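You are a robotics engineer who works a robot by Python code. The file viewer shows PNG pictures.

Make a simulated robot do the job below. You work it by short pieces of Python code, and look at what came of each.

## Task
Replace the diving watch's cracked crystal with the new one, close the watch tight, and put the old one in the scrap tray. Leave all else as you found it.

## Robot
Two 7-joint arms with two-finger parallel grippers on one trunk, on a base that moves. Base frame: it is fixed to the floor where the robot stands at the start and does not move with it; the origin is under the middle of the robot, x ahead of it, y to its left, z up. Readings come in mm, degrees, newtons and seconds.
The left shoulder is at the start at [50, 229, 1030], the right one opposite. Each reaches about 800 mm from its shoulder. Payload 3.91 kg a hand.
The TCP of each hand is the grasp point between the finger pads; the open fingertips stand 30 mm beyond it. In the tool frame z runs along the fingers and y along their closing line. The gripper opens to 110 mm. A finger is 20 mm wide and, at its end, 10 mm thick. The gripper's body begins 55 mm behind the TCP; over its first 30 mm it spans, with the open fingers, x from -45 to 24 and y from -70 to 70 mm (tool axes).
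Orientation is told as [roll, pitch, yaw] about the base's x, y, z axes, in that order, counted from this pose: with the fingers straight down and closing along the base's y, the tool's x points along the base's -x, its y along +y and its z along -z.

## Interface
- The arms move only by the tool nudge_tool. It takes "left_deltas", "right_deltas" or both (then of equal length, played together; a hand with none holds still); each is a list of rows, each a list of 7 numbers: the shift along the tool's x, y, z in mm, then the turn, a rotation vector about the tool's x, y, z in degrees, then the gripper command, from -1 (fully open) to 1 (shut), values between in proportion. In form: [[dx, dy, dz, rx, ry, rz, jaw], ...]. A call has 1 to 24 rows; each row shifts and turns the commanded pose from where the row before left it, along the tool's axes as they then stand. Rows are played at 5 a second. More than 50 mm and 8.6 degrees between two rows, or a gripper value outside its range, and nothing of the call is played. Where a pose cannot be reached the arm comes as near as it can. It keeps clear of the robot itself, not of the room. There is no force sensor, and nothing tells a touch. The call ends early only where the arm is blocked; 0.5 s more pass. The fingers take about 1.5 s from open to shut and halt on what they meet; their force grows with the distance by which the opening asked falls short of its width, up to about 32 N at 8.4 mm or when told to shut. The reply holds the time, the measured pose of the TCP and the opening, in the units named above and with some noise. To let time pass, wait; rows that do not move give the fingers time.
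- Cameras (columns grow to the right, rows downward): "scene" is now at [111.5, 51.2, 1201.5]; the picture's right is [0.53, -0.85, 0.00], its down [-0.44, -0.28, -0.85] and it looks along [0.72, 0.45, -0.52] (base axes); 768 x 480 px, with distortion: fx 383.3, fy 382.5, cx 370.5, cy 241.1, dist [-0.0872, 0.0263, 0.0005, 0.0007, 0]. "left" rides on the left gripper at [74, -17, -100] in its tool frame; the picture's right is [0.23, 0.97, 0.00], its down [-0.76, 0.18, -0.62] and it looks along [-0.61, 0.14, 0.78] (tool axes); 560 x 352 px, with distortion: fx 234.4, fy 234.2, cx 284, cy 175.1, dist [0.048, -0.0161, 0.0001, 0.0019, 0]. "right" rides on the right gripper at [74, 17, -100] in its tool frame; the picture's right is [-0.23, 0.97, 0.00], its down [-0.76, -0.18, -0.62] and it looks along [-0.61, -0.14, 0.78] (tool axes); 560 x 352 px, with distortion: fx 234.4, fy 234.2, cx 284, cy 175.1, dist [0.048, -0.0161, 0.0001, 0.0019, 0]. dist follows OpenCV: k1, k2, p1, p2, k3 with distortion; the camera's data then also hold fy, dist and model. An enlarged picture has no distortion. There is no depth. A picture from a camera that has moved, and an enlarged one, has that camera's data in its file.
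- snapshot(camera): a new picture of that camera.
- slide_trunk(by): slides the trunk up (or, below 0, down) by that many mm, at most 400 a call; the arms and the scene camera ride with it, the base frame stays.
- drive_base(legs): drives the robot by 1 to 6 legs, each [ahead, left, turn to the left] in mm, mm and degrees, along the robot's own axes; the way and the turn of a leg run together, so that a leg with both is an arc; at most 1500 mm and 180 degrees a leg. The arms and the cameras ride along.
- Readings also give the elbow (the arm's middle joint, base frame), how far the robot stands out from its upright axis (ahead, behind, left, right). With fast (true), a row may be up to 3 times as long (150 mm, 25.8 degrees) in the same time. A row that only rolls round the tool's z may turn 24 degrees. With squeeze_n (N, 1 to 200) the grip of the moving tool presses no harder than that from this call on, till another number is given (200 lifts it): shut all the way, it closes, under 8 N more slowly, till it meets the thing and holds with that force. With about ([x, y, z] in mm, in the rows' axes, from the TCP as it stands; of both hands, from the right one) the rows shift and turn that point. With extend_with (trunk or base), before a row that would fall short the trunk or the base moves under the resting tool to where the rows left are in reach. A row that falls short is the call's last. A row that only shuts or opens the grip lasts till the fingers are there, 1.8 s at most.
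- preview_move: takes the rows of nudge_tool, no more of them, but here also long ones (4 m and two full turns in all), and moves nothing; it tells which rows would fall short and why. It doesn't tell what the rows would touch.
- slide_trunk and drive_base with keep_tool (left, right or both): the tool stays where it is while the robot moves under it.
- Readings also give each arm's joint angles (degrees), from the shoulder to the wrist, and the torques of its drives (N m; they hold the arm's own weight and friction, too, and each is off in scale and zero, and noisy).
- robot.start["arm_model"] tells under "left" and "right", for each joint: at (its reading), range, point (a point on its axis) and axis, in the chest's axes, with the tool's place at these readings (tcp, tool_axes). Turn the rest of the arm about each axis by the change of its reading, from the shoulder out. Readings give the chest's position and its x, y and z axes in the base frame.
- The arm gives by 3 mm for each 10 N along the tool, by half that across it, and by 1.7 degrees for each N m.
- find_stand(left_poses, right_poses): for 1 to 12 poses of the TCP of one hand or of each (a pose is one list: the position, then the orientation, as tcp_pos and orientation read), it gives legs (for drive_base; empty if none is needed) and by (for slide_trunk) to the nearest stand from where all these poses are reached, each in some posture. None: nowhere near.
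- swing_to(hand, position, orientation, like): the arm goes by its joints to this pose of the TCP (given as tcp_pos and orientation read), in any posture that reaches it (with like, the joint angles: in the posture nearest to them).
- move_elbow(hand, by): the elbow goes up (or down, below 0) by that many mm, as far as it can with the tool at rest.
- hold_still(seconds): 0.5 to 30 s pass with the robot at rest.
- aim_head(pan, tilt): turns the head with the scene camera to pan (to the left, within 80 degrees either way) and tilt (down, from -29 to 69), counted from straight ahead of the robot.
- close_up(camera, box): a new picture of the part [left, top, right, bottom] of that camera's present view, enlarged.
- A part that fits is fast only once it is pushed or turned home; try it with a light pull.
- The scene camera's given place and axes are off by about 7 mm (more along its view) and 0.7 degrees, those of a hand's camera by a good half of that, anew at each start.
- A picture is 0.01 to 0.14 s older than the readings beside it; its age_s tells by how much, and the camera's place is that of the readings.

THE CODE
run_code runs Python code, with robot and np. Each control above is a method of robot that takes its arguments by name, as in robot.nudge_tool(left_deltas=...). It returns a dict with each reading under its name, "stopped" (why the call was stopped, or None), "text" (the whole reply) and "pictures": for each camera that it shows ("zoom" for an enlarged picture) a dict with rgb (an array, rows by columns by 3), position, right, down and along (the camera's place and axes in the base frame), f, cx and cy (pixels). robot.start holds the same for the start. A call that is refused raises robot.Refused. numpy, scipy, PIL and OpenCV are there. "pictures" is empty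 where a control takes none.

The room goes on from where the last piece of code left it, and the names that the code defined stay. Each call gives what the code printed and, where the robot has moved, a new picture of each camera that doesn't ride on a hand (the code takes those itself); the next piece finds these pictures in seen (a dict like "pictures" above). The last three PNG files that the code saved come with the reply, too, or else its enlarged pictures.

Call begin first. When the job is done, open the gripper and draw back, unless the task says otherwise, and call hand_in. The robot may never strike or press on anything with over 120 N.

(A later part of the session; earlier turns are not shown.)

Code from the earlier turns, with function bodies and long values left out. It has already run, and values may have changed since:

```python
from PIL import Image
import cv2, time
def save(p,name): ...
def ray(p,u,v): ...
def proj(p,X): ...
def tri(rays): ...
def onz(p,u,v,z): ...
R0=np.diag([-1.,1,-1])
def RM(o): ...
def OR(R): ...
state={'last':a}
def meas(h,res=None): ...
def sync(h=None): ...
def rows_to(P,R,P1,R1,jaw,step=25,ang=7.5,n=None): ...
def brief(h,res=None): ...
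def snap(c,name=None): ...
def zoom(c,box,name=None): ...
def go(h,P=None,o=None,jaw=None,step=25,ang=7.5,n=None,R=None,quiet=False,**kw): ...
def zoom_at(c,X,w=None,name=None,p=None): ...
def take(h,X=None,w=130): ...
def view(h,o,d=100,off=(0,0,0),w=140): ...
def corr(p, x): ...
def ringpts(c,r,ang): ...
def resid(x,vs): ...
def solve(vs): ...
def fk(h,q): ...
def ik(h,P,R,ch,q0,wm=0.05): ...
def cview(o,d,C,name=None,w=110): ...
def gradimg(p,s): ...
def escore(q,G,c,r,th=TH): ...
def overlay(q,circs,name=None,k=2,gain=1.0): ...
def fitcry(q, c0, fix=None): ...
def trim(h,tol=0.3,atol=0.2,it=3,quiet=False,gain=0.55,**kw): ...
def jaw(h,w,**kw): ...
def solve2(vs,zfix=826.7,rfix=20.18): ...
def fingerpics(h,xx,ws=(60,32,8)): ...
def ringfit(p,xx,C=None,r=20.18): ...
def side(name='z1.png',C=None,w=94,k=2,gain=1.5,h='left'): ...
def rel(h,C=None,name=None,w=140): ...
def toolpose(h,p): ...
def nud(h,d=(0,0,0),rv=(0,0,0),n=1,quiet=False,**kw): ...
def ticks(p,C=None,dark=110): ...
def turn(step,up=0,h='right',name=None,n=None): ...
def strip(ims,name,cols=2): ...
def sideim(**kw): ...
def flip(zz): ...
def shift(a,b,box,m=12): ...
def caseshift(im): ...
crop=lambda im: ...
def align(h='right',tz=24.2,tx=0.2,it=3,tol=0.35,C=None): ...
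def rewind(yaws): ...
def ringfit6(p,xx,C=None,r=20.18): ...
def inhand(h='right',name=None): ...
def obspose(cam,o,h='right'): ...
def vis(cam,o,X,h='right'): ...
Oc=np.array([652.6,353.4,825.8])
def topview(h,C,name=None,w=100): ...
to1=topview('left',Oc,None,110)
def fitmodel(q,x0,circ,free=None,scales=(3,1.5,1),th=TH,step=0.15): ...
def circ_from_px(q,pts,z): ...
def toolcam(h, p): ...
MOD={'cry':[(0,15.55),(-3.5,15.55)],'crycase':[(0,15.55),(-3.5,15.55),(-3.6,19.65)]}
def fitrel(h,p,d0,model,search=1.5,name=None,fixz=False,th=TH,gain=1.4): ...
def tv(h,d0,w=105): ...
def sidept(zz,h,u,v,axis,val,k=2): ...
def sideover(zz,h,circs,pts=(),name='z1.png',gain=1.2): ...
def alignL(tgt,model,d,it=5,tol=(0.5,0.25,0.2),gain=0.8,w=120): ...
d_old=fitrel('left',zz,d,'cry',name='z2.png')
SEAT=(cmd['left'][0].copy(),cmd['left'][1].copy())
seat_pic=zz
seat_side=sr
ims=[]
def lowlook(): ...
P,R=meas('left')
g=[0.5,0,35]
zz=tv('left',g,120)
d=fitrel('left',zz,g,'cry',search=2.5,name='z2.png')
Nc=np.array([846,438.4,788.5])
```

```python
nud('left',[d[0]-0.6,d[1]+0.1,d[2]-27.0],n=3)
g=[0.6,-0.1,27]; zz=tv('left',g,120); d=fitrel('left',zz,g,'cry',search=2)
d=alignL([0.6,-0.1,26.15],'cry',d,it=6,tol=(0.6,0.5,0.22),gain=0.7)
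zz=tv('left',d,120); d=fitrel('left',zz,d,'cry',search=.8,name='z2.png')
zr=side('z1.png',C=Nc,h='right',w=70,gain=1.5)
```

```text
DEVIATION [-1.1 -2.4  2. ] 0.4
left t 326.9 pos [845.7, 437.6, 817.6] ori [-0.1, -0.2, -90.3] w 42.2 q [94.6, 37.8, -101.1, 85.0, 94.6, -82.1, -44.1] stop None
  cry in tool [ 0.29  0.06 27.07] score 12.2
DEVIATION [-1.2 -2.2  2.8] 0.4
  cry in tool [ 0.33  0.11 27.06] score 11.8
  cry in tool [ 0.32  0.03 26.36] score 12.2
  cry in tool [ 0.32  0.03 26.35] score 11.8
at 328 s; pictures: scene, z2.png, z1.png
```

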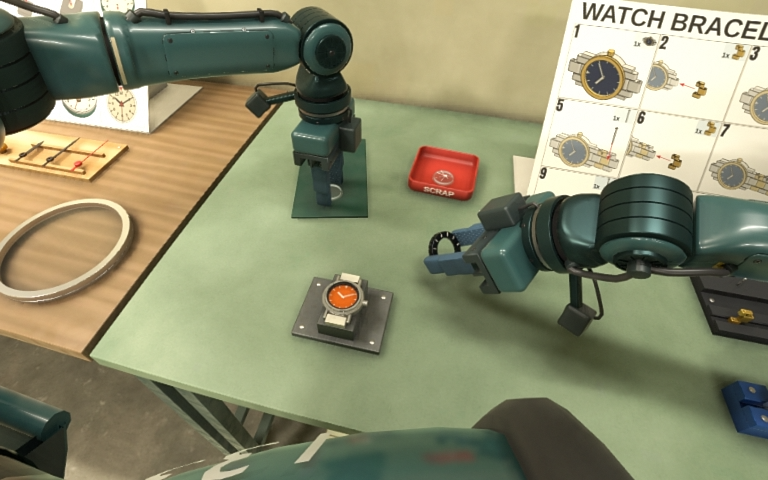

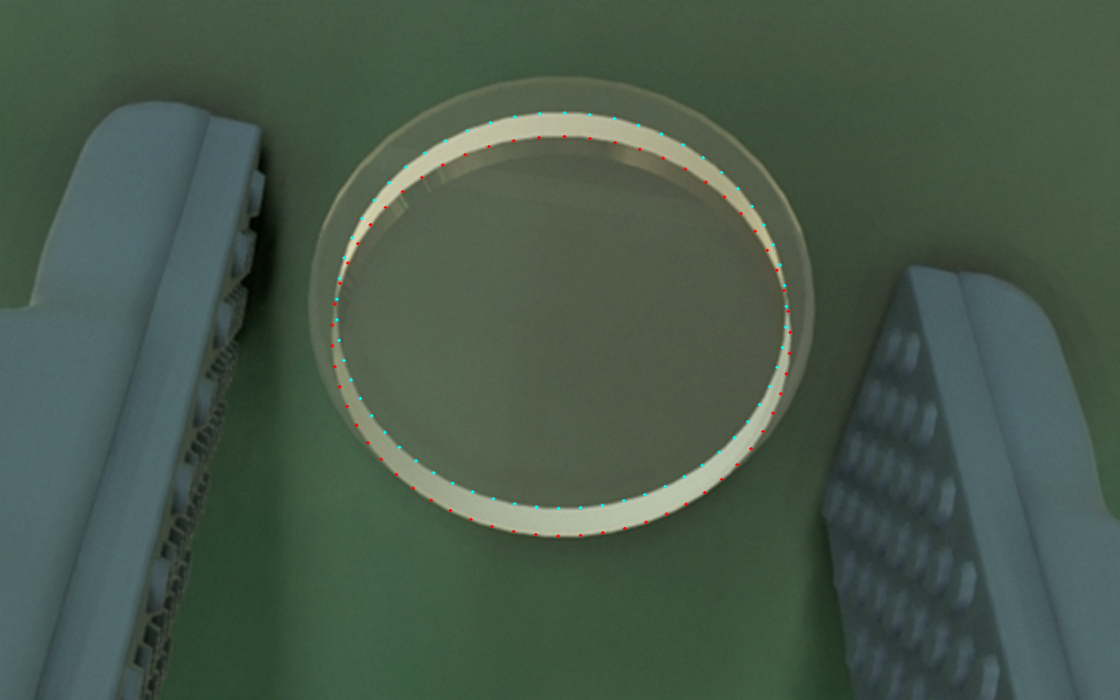

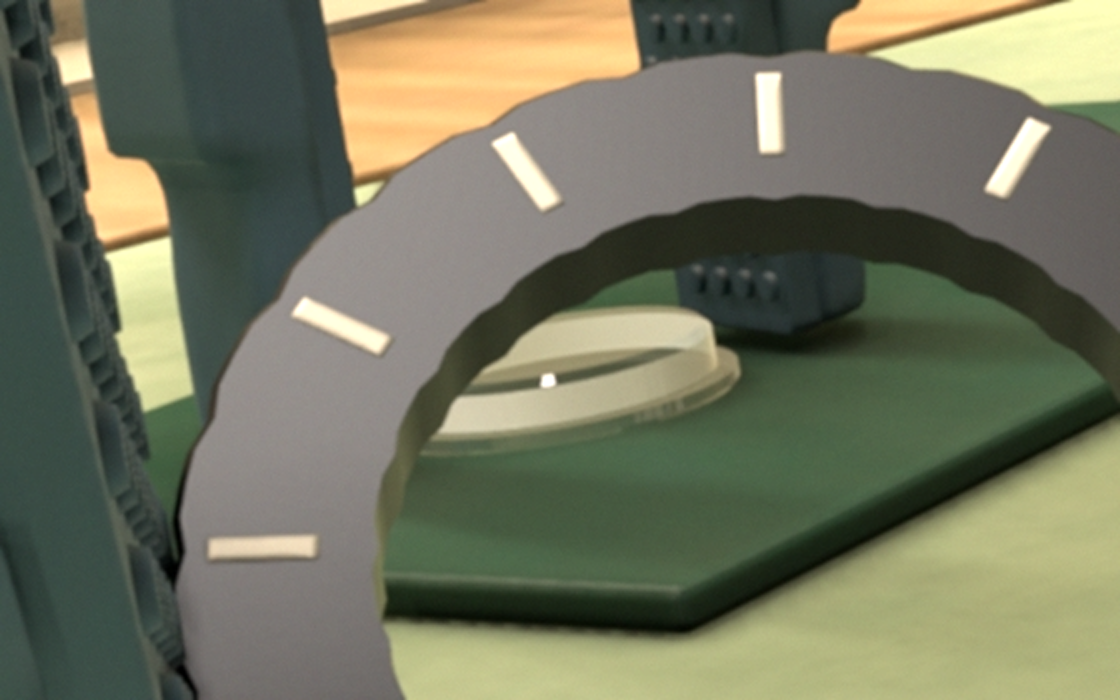

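```python
print(jaw('left',0,squeeze_n=5))
a=robot.hold_still(seconds=0.5); state['last']=a; brief('left')
zz=tv('left',d,120); d_new=fitrel('left',zz,d,'cry',search=.8)
for dz in (3,6):
    nud('left',[0,0,-dz],n=2,quiet=True)
    zz=tv('left',d_new,120); d=fitrel('left',zz,d_new,'cry',search=0.8,name='z2.png'); print(state['last']['left_width'])
zr=side('z1.png',C=Nc,h='right',w=70,gain=1.5)
```

```text
30.2
left t 329.6 pos [845.6, 439.6, 815.5] ori [-0.1, -0.2, -90.3] w 30.2 q [94.5, 37.8, -101.1, 85.0, 94.5, -82.1, -44.1] stop None
  cry in tool [ 0.23 -0.16 26.07] score 11.3
DEVIATION [-1.2 -2.   1.9] 0.4
  cry in tool [ 0.19 -0.14 26.07] score 11.3
30.2
  cry in tool [ 0.21 -0.16 26.05] score 11.3
30.2
at 331 s; pictures: scene, z2.png, z1.png
```

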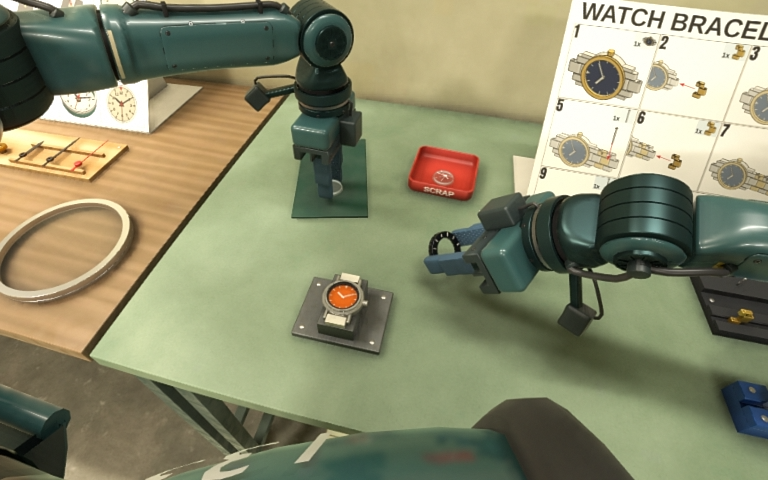

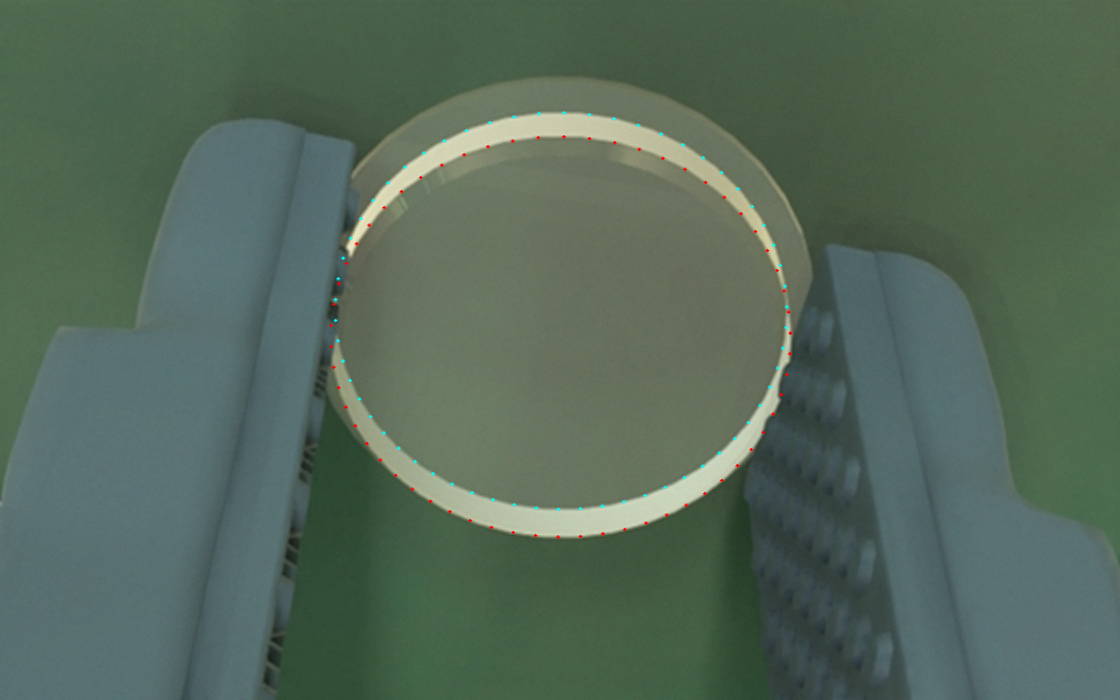

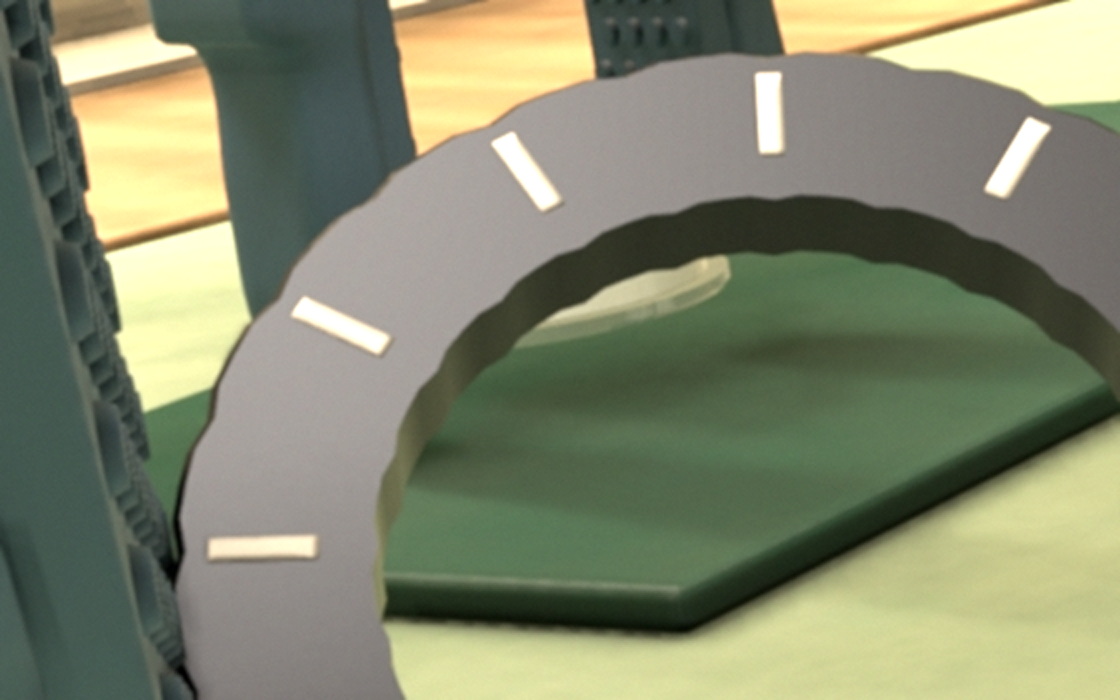

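```python
d_new=d.copy()
go('left',[846,438,880],step=10,quiet=True)
go('left',[740,390,885],step=12,quiet=True)
go('left',SEAT[0]+[0,0,30],R=SEAT[1],step=12)
nud('left',[0,0,22],n=4)
# case model from the first top view
q=toolcam('left',to1); c=R0@fitrel('left',to1,[0.7,-0.1,59],'crycase')
G=gradimg(q,1.0)
THN=np.arange(125,236,2.5); THF=np.arange(-50,51,2.5); THS=np.r_[THN,THF]
for dz,r in ((-3.6,17.75),(-3.6,19.65),(-6.5,22.2)):
    x,s=fitmodel(q,[dz,r],lambda x:[(c+[0,0,x[0]],x[1])],scales=(1.2,.8),step=.1); print(x.round(2),round(s,1))
MOD['case']=[(-3.6,17.75),(-3.6,19.65),(x[0],x[1])]
print('seat pic'); ds=fitrel('left',seat_pic,[0.7,0,26],'case',th=THS,name='z0.png')
zz=tv('left',[0.3,0,32],130)
dc=fitrel('left',zz,[0.3,0,34],'case',search=2.4,th=THS,name='z2.png'); d=fitrel('left',zz,d_new,'cry',search=.4)
sr=side('z1.png',C=Oc,h='right',w=130,gain=1.3)
```

```text
DEVIATION [-1.1 -2.4  1.3] 0.4
DEVIATION [-1.1 -0.8  2.8] 0.4
left t 337.3 pos [651.6, 352.8, 883.5] ori [-0.1, -0.2, -90.3] w 30.2 q [105.0, 40.3, -96.1, 127.6, 101.4, -85.9, -4.3] stop None
DEVIATION [-0.6 -1.7  2.5] 0.4
left t 338.4 pos [652.1, 351.9, 861.2] ori [-0.2, -0.2, -90.3] w 30.2 q [102.5, 40.1, -97.9, 127.9, 97.8, -84.3, -3.7] stop None
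  crycase in tool [ 0.84 -0.15 58.56] score 15.4
[-3.43 17.77] 5.7
[-3.59 19.6 ] 6.0
[-6.87 22.31] 8.3
seat pic
  case in tool [ 0.75  0.16 25.91] score 13.3
  case in tool [ 2.11  0.11 34.44] score 15.1
  cry in tool [ 0.19 -0.15 26.08] score 10.1
at 338 s; pictures: scene, z0.png, z2.png, z1.png
```

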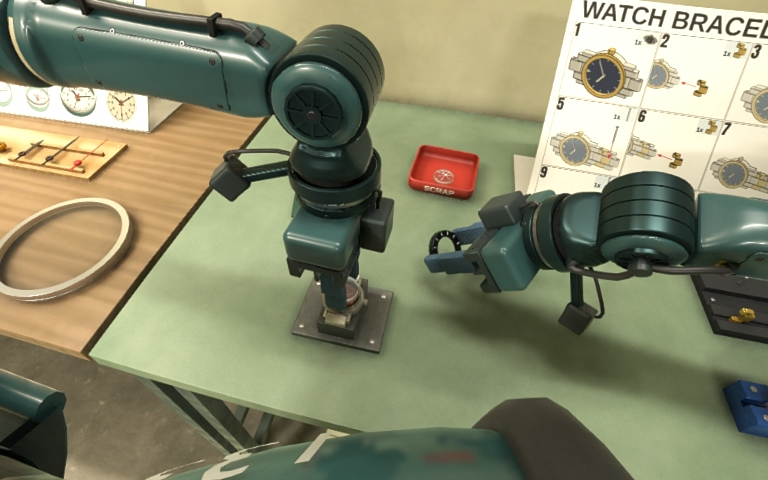

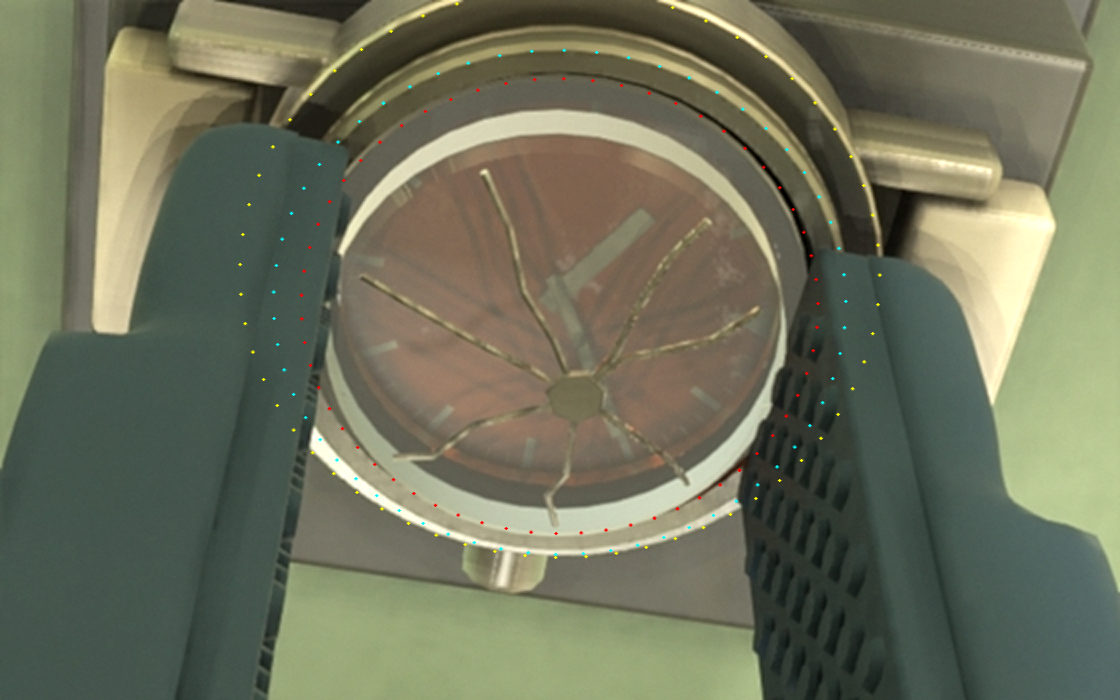

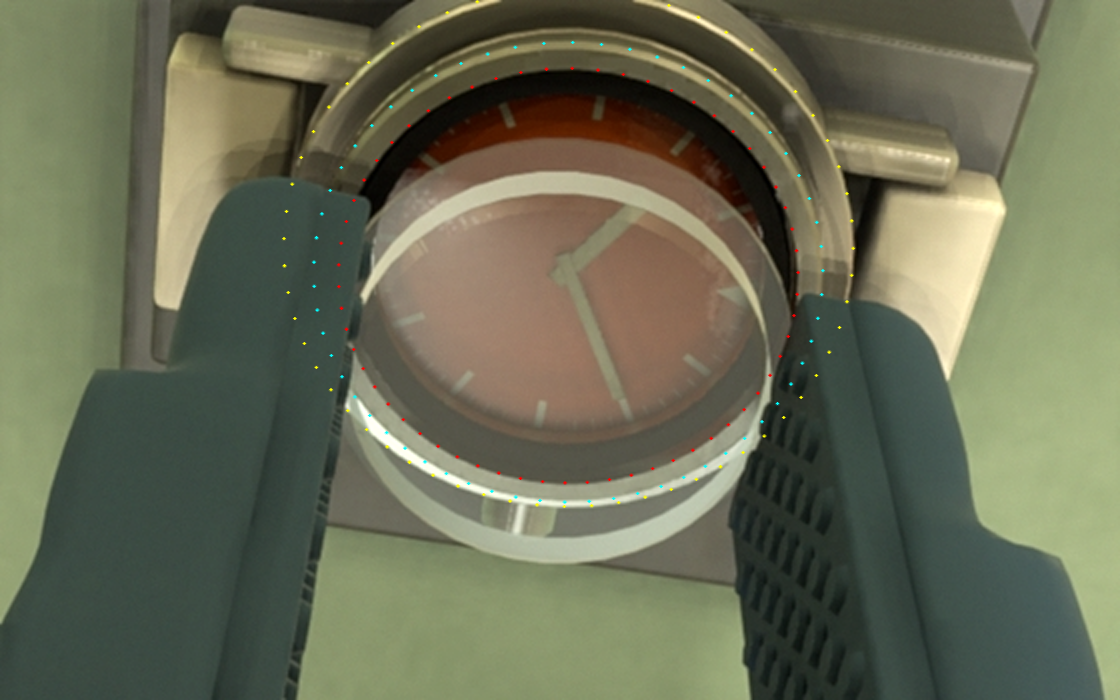

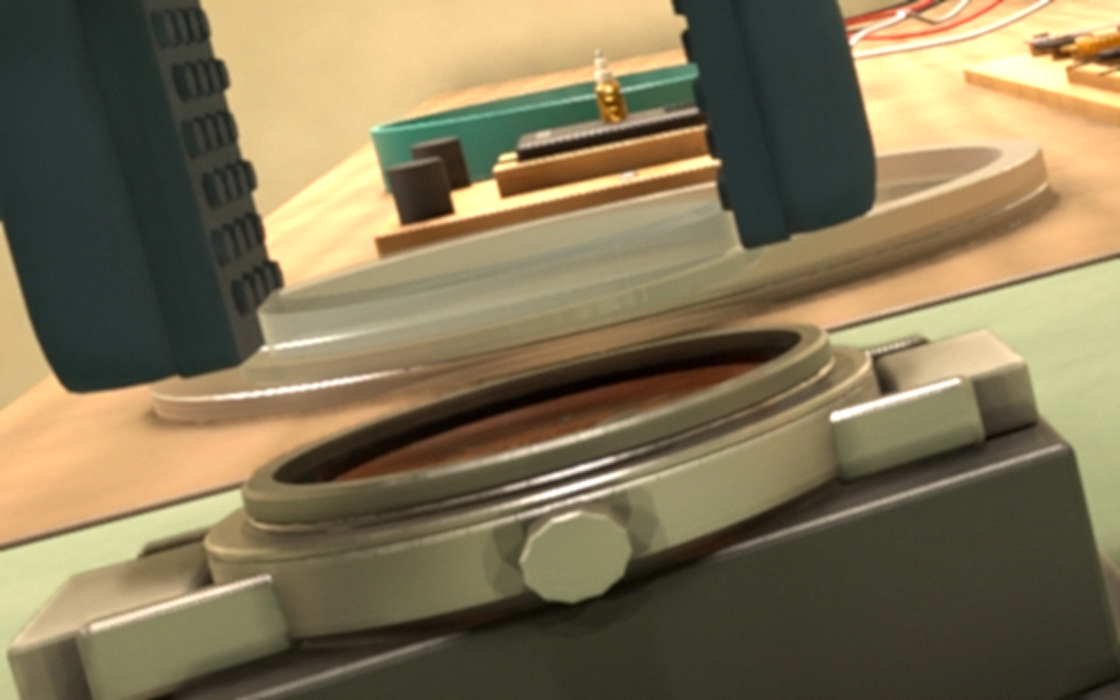

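```python
def casefit(g,search=1.2,name=None):
    zz=tv('left',g,130); return fitrel('left',zz,g,'case',search=search,th=THS,name=name),zz
tgt=np.array([d_new[0],d_new[1],d_new[2]+2.7])
e=dc-tgt; nud('left',e,n=3,quiet=True)
dc,zz=casefit(tgt,1.6)
for i in range(8):
    e=dc-tgt
    if abs(e[0])<0.2 and abs(e[1])<0.2 and abs(e[2])<0.6: break
    nud('left',e*[0.7,0.7,0.4],quiet=True)
    dc,zz=casefit(dc-e*0.6,1.2)
dc,zz=casefit(dc,.4,'z2.png'); d=fitrel('left',zz,d_new,'cry',search=.4)
sr=side('z1.png',C=Oc,h='right',w=130,gain=1.3)
```

```text
DEVIATION [-1.6 -0.9  2.1] 0.4
  case in tool [-1.19  0.19 30.61] score 13.6
DEVIATION [-0.4 -1.1  4.3] 0.4
  case in tool [ 1.46 -0.09 28.56] score 14.2
DEVIATION [-1.8 -2.6  4.2] 0.4
  case in tool [ 0.41  0.49 28.86] score 13.3
DEVIATION [-0.8 -0.4  3.8] 0.4
  case in tool [ 0.12 -0.37 28.94] score 13.3
DEVIATION [-0.7 -0.3  3.8] 0.4
  case in tool [-0.68 -0.66 30.01] score 15.0
DEVIATION [-2.1 -0.6  2.3] 0.4
  case in tool [-0.6   0.27 28.94] score 14.3
DEVIATION [-0.7 -1.4  3.3] 0.4
  case in tool [ 1.49 -0.13 27.42] score 14.6
DEVIATION [-2.3 -1.4  2.4] 0.4
  case in tool [-0.08  0.43 28.27] score 13.8
DEVIATION [-1.5 -0.9  2.6] 0.4
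  case in tool [-0.74 -0.65 29.96] score 13.8
  case in tool [-0.75 -0.63 29.97] score 14.0
  cry in tool [ 0.2  -0.14 26.12] score 10.5
at 343 s; pictures: scene, z2.png, z1.png
```

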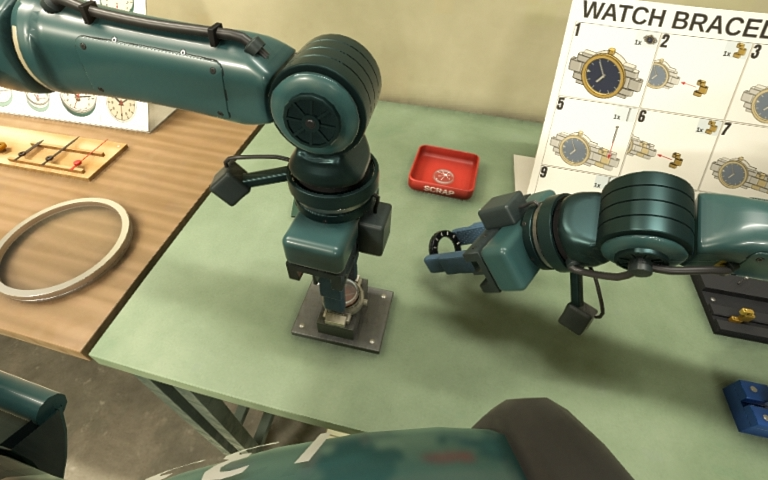

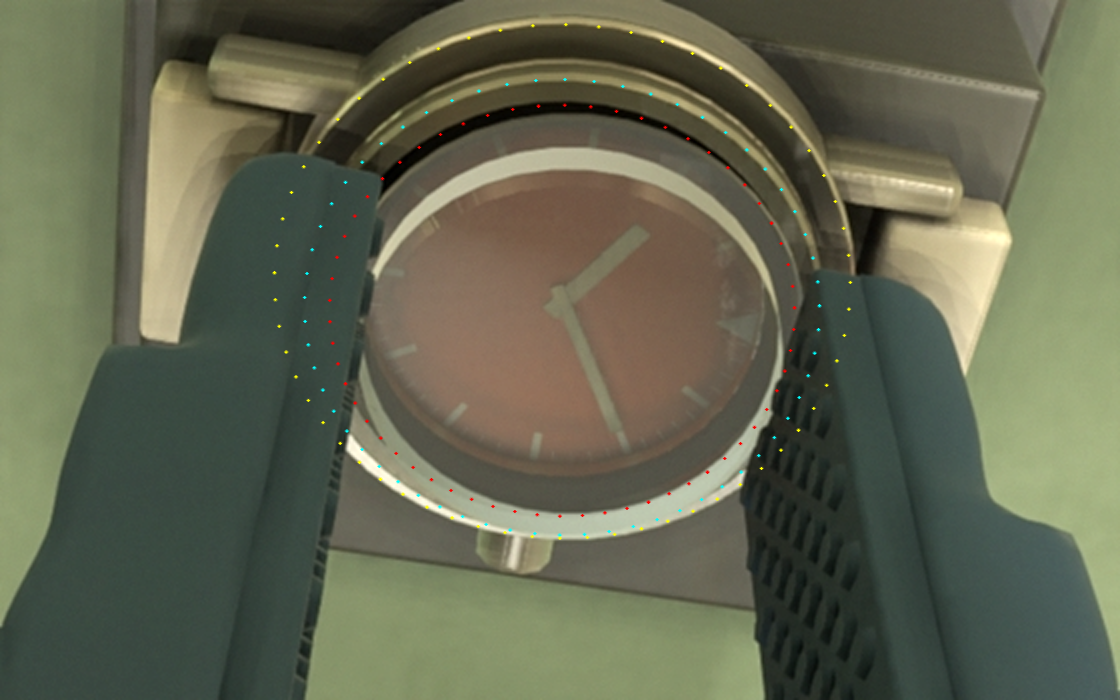

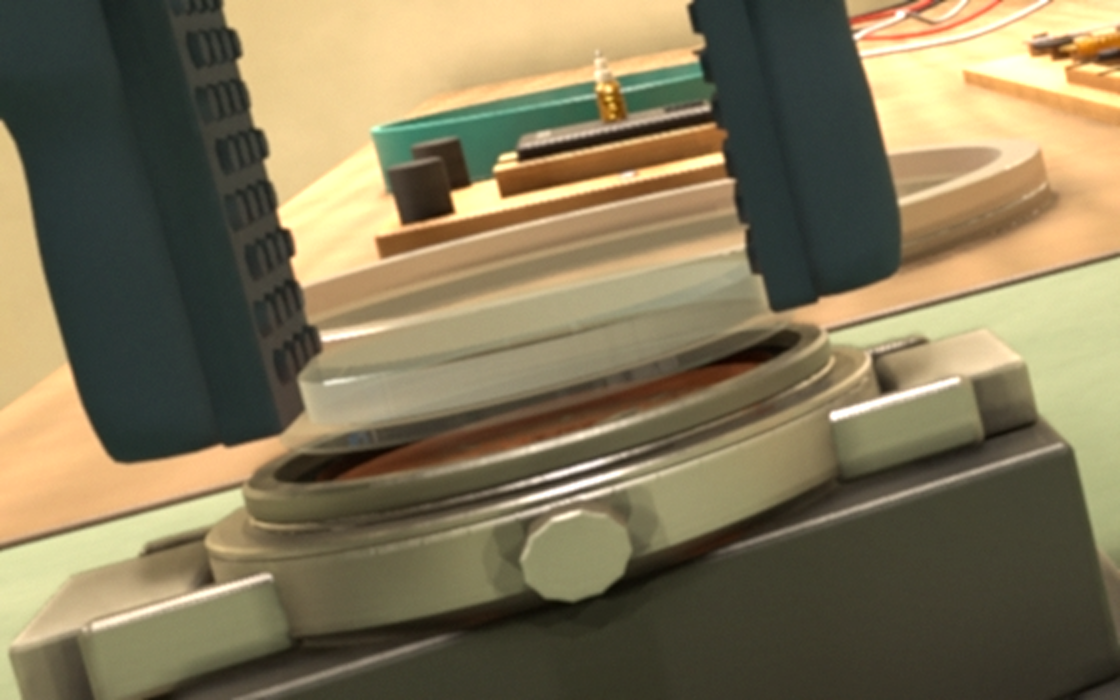

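```python
def fmask(zz):
    im=np.asarray(zz['rgb']).astype(np.float32)[::-1,::-1]
    return np.clip((im[...,2]-im[...,0]+12)/16,0,1)*np.clip((95-im.mean(2))/20,0,1)
def sshift(A,B,box,m):
    x0,y0,x1,y1=box; mx,my0,my1=m
    r=cv2.matchTemplate(np.ascontiguousarray(B[y0-my0:y1+my1,x0-mx:x1+mx],np.float32),np.ascontiguousarray(A[y0:y1,x0:x1],np.float32),cv2.TM_CCOEFF_NORMED); j,i=np.unravel_index(r.argmax(),r.shape)
    sub=lambda l,c,rr:0.5*(l-rr)/(l-2*c+rr)
    return np.array([i-mx+sub(*r[j,i-1:i+2]),j-my0+sub(*r[j-1:j+2,i])]),r.max()
def gray(zz): return np.asarray(zz['rgb']).astype(np.float32).mean(2)[::-1,::-1]
def sidemeas(zz):
    # displacement of the left fingers relative to the case, against the seat picture (world x, z)
    cs,_=sshift(gray(seat_side),gray(zz),(110,270,330,325),(15,15,15))
    out=[]
    for box,pt in (((410,110,470,172),(440,160)),((30,200,110,264),(70,250))):
        s,sc=sshift(fmask(seat_side),fmask(zz),box,(25,80,12)); s=s-cs
        A=sidept(seat_side,'right',pt[0]*2,pt[1]*2,1,343.4); B=sidept(seat_side,'right',(pt[0]+s[0])*2,(pt[1]+s[1])*2,1,343.4); out.append(B-A)
    return np.mean(out,0),np.array(out).round(2),cs.round(1)
print(sidemeas(sr))
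def fused(name=None):
    s_=side(None,C=Oc,h='right',w=130); m,o,cs=sidemeas(s_)
    zt=25.91+m[2]; yt=0.16+m[0]
    zz=tv('left',[0.2,0,zt],130); q=toolcam('left',zz)
    # near arcs of the neck and the case only, depth from the side view
    circ=lambda x:[(np.array([x[0],x[1],-zt])+[0,0,dz],r) for dz,r in MOD['case'][1:]]
    G=gradimg(q,1.3); xs=np.arange(-3,3,.1); sc=[sum(escore(q,G,c,r,THN) for c,r in circ([x,yt])) for x in xs]
    x,s=fitmodel(q,[xs[np.argmax(sc)],yt],circ,scales=(.9,),th=THN,step=.1)
    if name: overlay(q,circ(x),name,k=2,gain=1.4)
    d=np.array([-x[0],x[1],zt]); print('  fused',d.round(2),'side y',round(yt,2),'off',(d-d_new).round(2),'case px',cs)
    return d,s_
dc,sr=fused('z2.png')
q=toolcam('left',seat_pic); circ=lambda x:[(np.array([x[0],x[1],-25.91])+[0,0,dz],r) for dz,r in MOD['case'][1:]]
print(fitmodel(q,[-.75,.16],circ,scales=(.9,),th=THN,step=.1))
```

```text
(array([0.83484147, 0.        , 3.51417267]), array([[0.62, 0.  , 3.49],
       [1.05, 0.  , 3.54]]), array([ 0.5, -0.6]))
  fused [-2.6   1.01 29.42] side y 0.99 off [-2.81  1.17  3.38] case px [ 0.5 -0.6]
(array([-0.7459769 ,  0.12883438]), np.float64(10.29137061698993))
at 343 s; pictures: z2.png
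```

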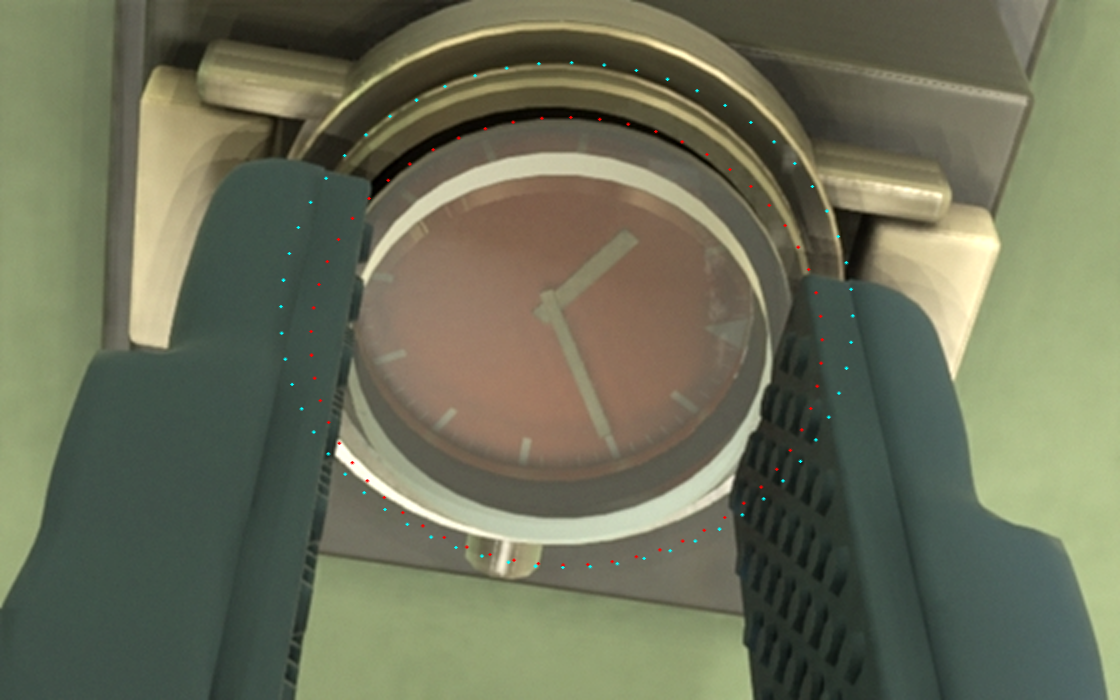

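```python
def fused(name=None):
    time.sleep(.2)
    s_=side(None,C=Oc,h='right',w=130); m,o,cs=sidemeas(s_)
    zt=25.91+m[2]; yt=0.16-m[0]
    zz=tv('left',[0.2,0,zt],130); q=toolcam('left',zz)
    circ=lambda x:[(np.array([x[0],x[1],-zt])+[0,0,dz],r) for dz,r in MOD['case'][1:]]
    G=gradimg(q,1.3); xs=np.arange(-3,3,.1); sc=[sum(escore(q,G,c,r,THN) for c,r in circ([x,yt])) for x in xs]
    x,s=fitmodel(q,[xs[np.argmax(sc)],yt],circ,scales=(.9,),th=THN,step=.1)
    if name: overlay(q,circ(x),name,k=2,gain=1.4)
    d=np.array([-x[0],(x[1]+yt)/2,zt]); print('  fused',d.round(2),'y top/side',round(x[1],2),round(yt,2),'off',(d-d_new).round(2),'score',round(s,1))
    return d,s_
dc,sr=fused()
for i in range(8):
    e=dc-d_new-[0,0,2.5]
    if abs(e[0])<0.22 and abs(e[1])<0.22 and abs(e[2])<0.7: break
    st=np.clip(e*0.45,-0.4,0.4); print('step',st.round(2))
    nud('left',st,quiet=True); dc,sr=fused()
dc,sr=fused('z2.png'); Image.fromarray(cv2.resize(flip(sr),None,fx=2,fy=2)).save('z1.png')
```

```text
fused [-0.58 -0.65 29.4 ] y top/side -0.63 -0.67 off [-0.79 -0.49  3.35] score 12.1
step [-0.36 -0.22  0.38]
DEVIATION [-1.2 -1.2  1.8] 0.4
  fused [ 0.39 -0.99 28.37] y top/side -1.03 -0.95 off [ 0.18 -0.83  2.32] score 11.8
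step [ 0.08 -0.37 -0.08]
  fused [ 0.39 -1.01 28.31] y top/side -1.02 -1.01 off [ 0.18 -0.85  2.26] score 11.2
step [ 0.08 -0.38 -0.11]
DEVIATION [-0.4 -1.9  2.9] 0.4
  fused [ 0.7  -0.06 29.06] y top/side -0.03 -0.1 off [0.49 0.1  3.01] score 12.1
step [0.22 0.04 0.23]
DEVIATION [-0.8 -1.3  2.2] 0.4
  fused [-0.28  0.23 28.48] y top/side 0.3 0.16 off [-0.49  0.39  2.43] score 12.0
step [-0.22  0.18 -0.03]
DEVIATION [-1.1 -1.   2. ] 0.4
  fused [-0.26  0.28 28.3 ] y top/side 0.33 0.24 off [-0.48  0.44  2.26] score 11.3
step [-0.21  0.2  -0.11]
DEVIATION [-1.8 -2.1  2.7] 0.4
  fused [ 0.71  0.13 28.99] y top/side 0.08 0.18 off [0.5  0.29 2.94] score 12.2
step [0.23 0.13 0.2 ]
DEVIATION [-1.8 -2.3  3. ] 0.4
  fused [ 0.68  0.02 29.17] y top/side 0.02 0.02 off [0.47 0.18 3.12] score 11.8
step [0.21 0.08 0.28]
DEVIATION [-1.7 -2.6  2.8] 0.4
  fused [ 0.64 -0.05 28.29] y top/side -0.07 -0.04 off [0.43 0.11 2.24] score 11.8
  fused [ 0.64 -0.05 28.29] y top/side -0.07 -0.04 off [0.43 0.11 2.24] score 12.0
at 346 s; pictures: scene, z2.png, z1.png
```

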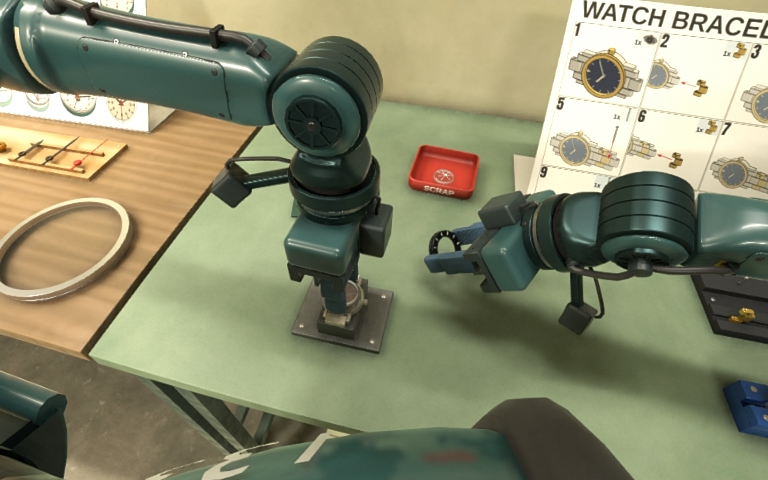

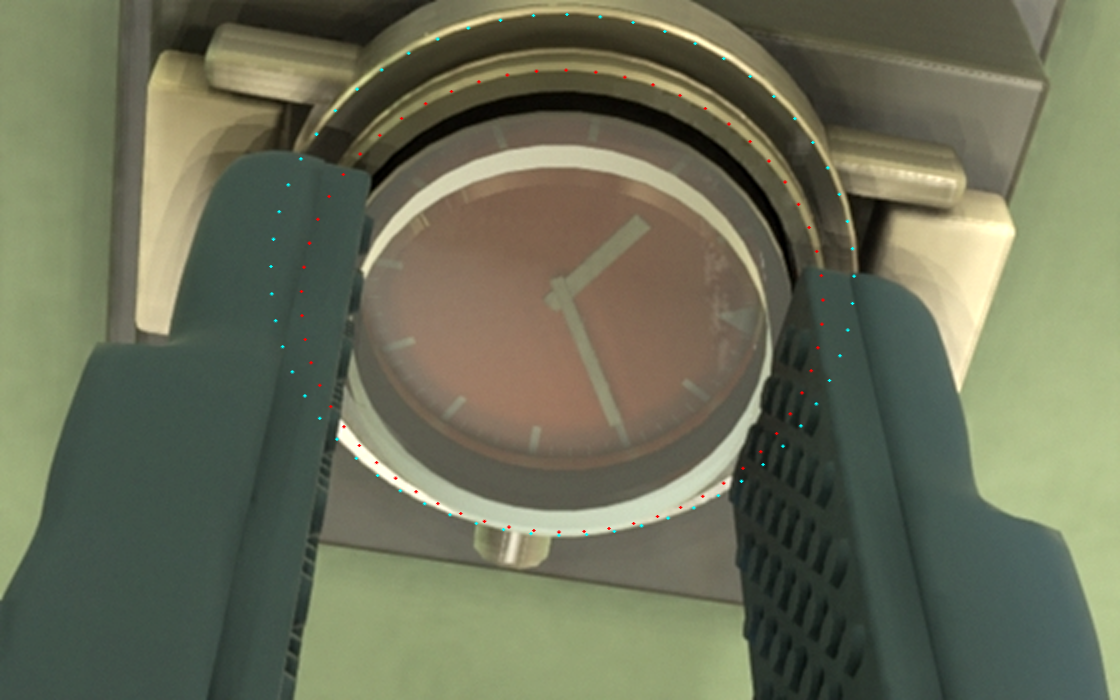

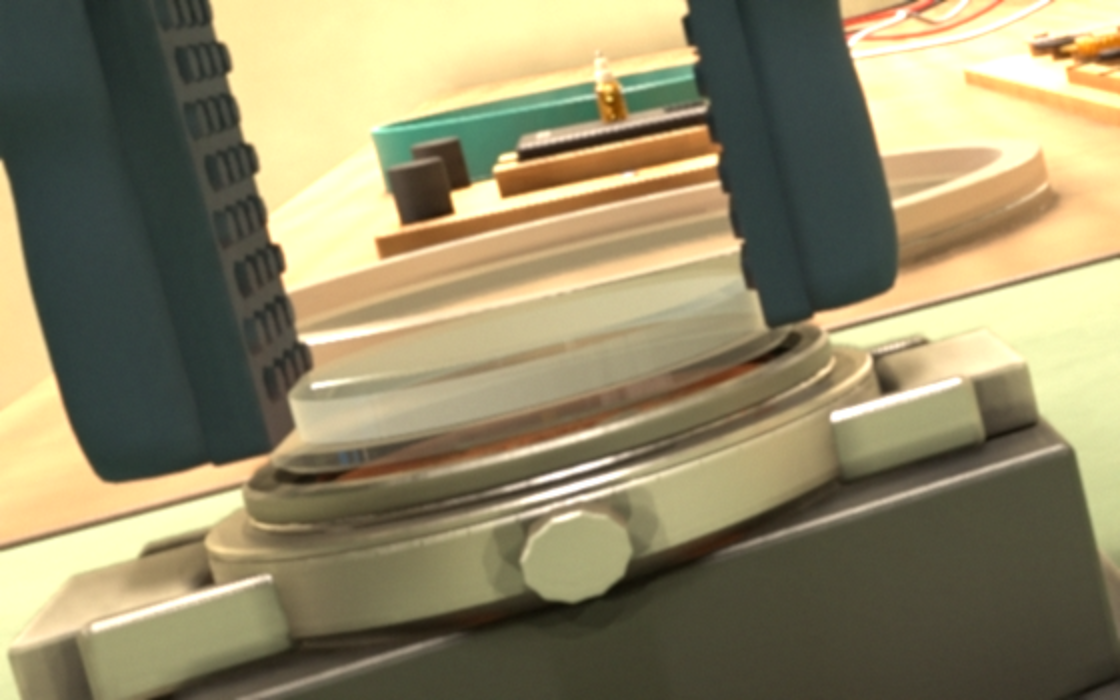

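```python
for i in range(7):
    e=dc-d_new
    if e[2]<0.25: break
    st=np.r_[np.clip(e[:2]*0.25,-0.2,0.2),0.45]; print('step',st.round(2))
    nud('left',st,quiet=True); dc,sr=fused()
    zz=tv('left',d_new,120); d=fitrel('left',zz,d_new,'cry',search=.4)
    if np.abs(d-d_new).max()>0.5: print('crystal moved in hand'); break
dc,sr=fused('z2.png'); Image.fromarray(cv2.resize(flip(sr),None,fx=2,fy=2)).save('z1.png')
```

```text
step [0.11 0.03 0.45]
DEVIATION [-2.1 -3.2  2.5] 0.4
  fused [-0.11  0.18 28.21] y top/side 0.22 0.15 off [-0.32  0.35  2.16] score 12.2
  cry in tool [ 0.15 -0.13 26.21] score 10.5
step [-0.08  0.09  0.45]
DEVIATION [-1.3 -1.1  3.9] 0.4
  fused [-0.45 -0.68 28.28] y top/side -0.62 -0.74 off [-0.66 -0.52  2.23] score 11.5
  cry in tool [ 0.1  -0.11 26.3 ] score 10.5
step [-0.16 -0.13  0.45]
DEVIATION [-0.7 -1.4  4. ] 0.4
  fused [-0.51 -0.76 27.31] y top/side -0.74 -0.78 off [-0.72 -0.6   1.26] score 11.4
  cry in tool [ 0.02 -0.09 26.43] score 11.1
step [-0.18 -0.15  0.45]
DEVIATION [-0.6 -1.2  4.4] 0.4
  fused [-0.51 -0.75 27.31] y top/side -0.7 -0.8 off [-0.72 -0.59  1.27] score 11.6
  cry in tool [ 0.02 -0.07 26.43] score 11.4
step [-0.18 -0.15  0.45]
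DEVIATION [-1.7 -2.6  2.8] 0.3
  fused [ 0.56 -0.2  26.1 ] y top/side -0.17 -0.23 off [ 0.35 -0.04  0.05] score 12.0
  cry in tool [ 0.02 -0.1  26.41] score 10.9
  fused [ 0.57 -0.22 26.08] y top/side -0.18 -0.25 off [ 0.36 -0.05  0.03] score 12.2
at 348 s; pictures: scene, z2.png, z1.png
```

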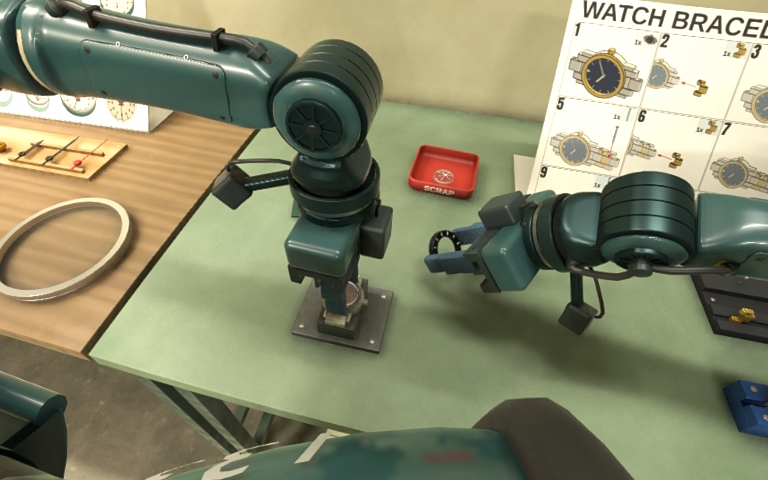

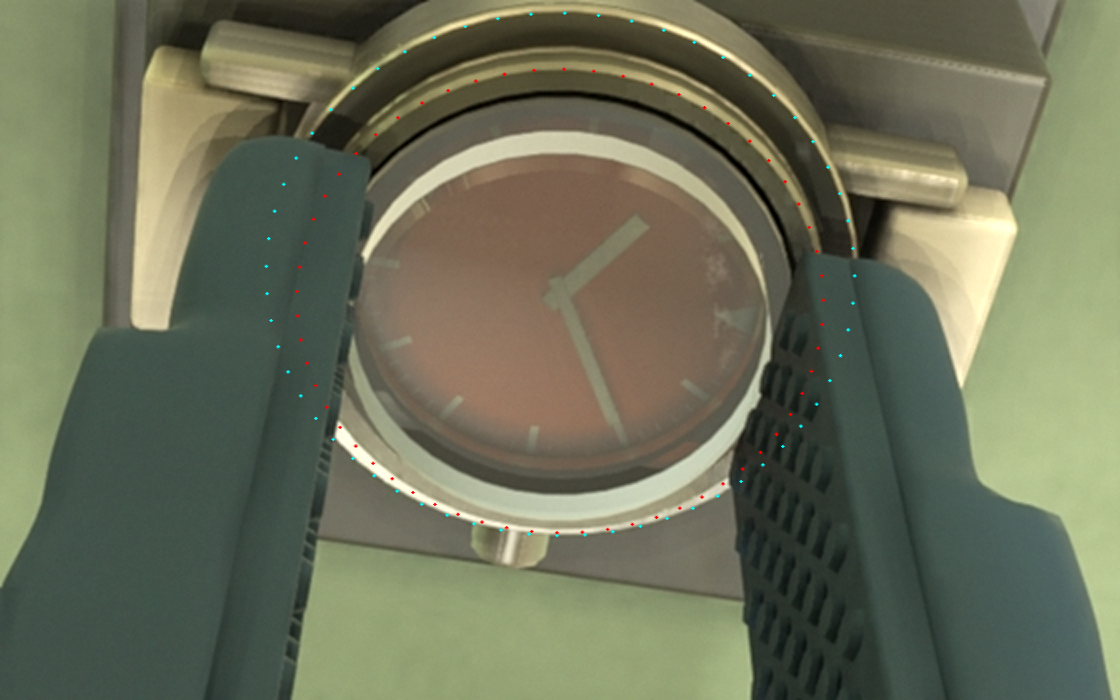

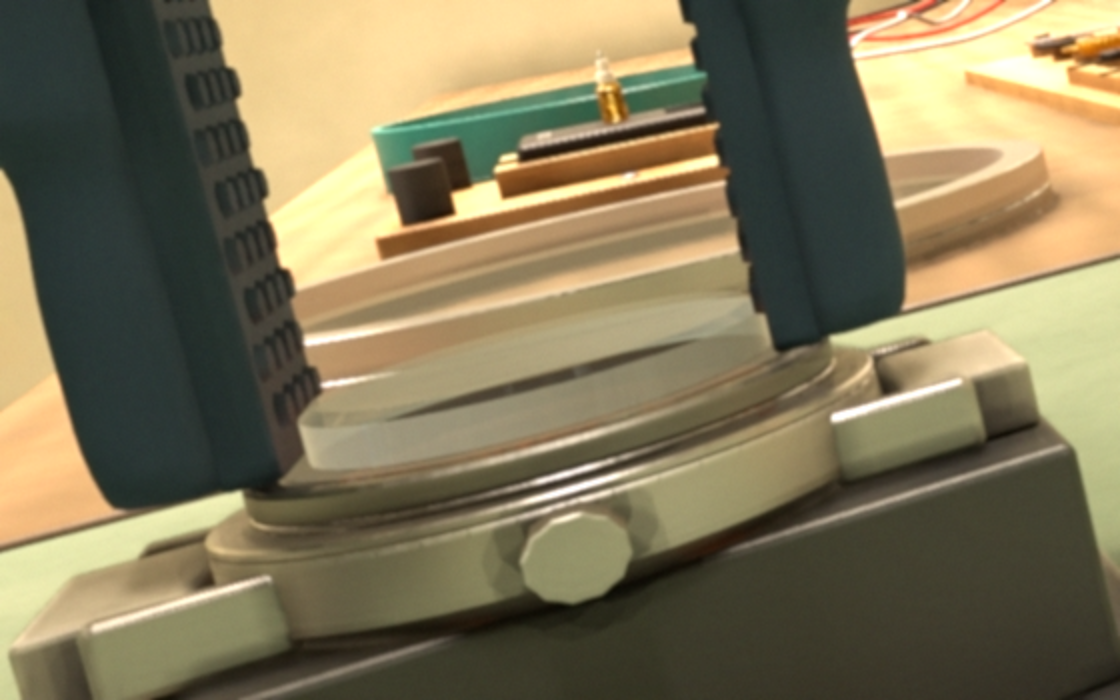

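```python
print(jaw('left',42))
nud('left',[0,0,-6],n=3,quiet=True)
nud('left',[0,0,-27],n=3)
sr2=side(None,C=Oc,h='right',w=130)
strip([cv2.resize(flip(seat_side)[120:330,80:480],None,fx=2.6,fy=2.6,interpolation=cv2.INTER_CUBIC),cv2.resize(flip(sr2)[120:330,80:480],None,fx=2.6,fy=2.6,interpolation=cv2.INTER_CUBIC)],'z1.png',1)
zz=tv('left',[0,0,58],110); d1=fitrel('left',zz,[0,0,58],'cry',search=2,name='z2.png'); d2=fitrel('left',zz,d1,'case',search=1)
```

```text
41.7
DEVIATION [-1.5 -1.8  2.4] 0.4
DEVIATION [-1.1 -0.7  3.8] 0.3
left t 350.6 pos [652.2, 353.8, 886.1] ori [-0.1, -0.1, -90.3] w 41.7 q [104.6, 40.4, -95.8, 127.4, 101.1, -86.2, -4.4] stop None
  cry in tool [-0.09 -0.81 58.95] score 9.5
  case in tool [ 0.84 -0.82 58.15] score 19.0
at 351 s; pictures: scene, z1.png, z2.png
```

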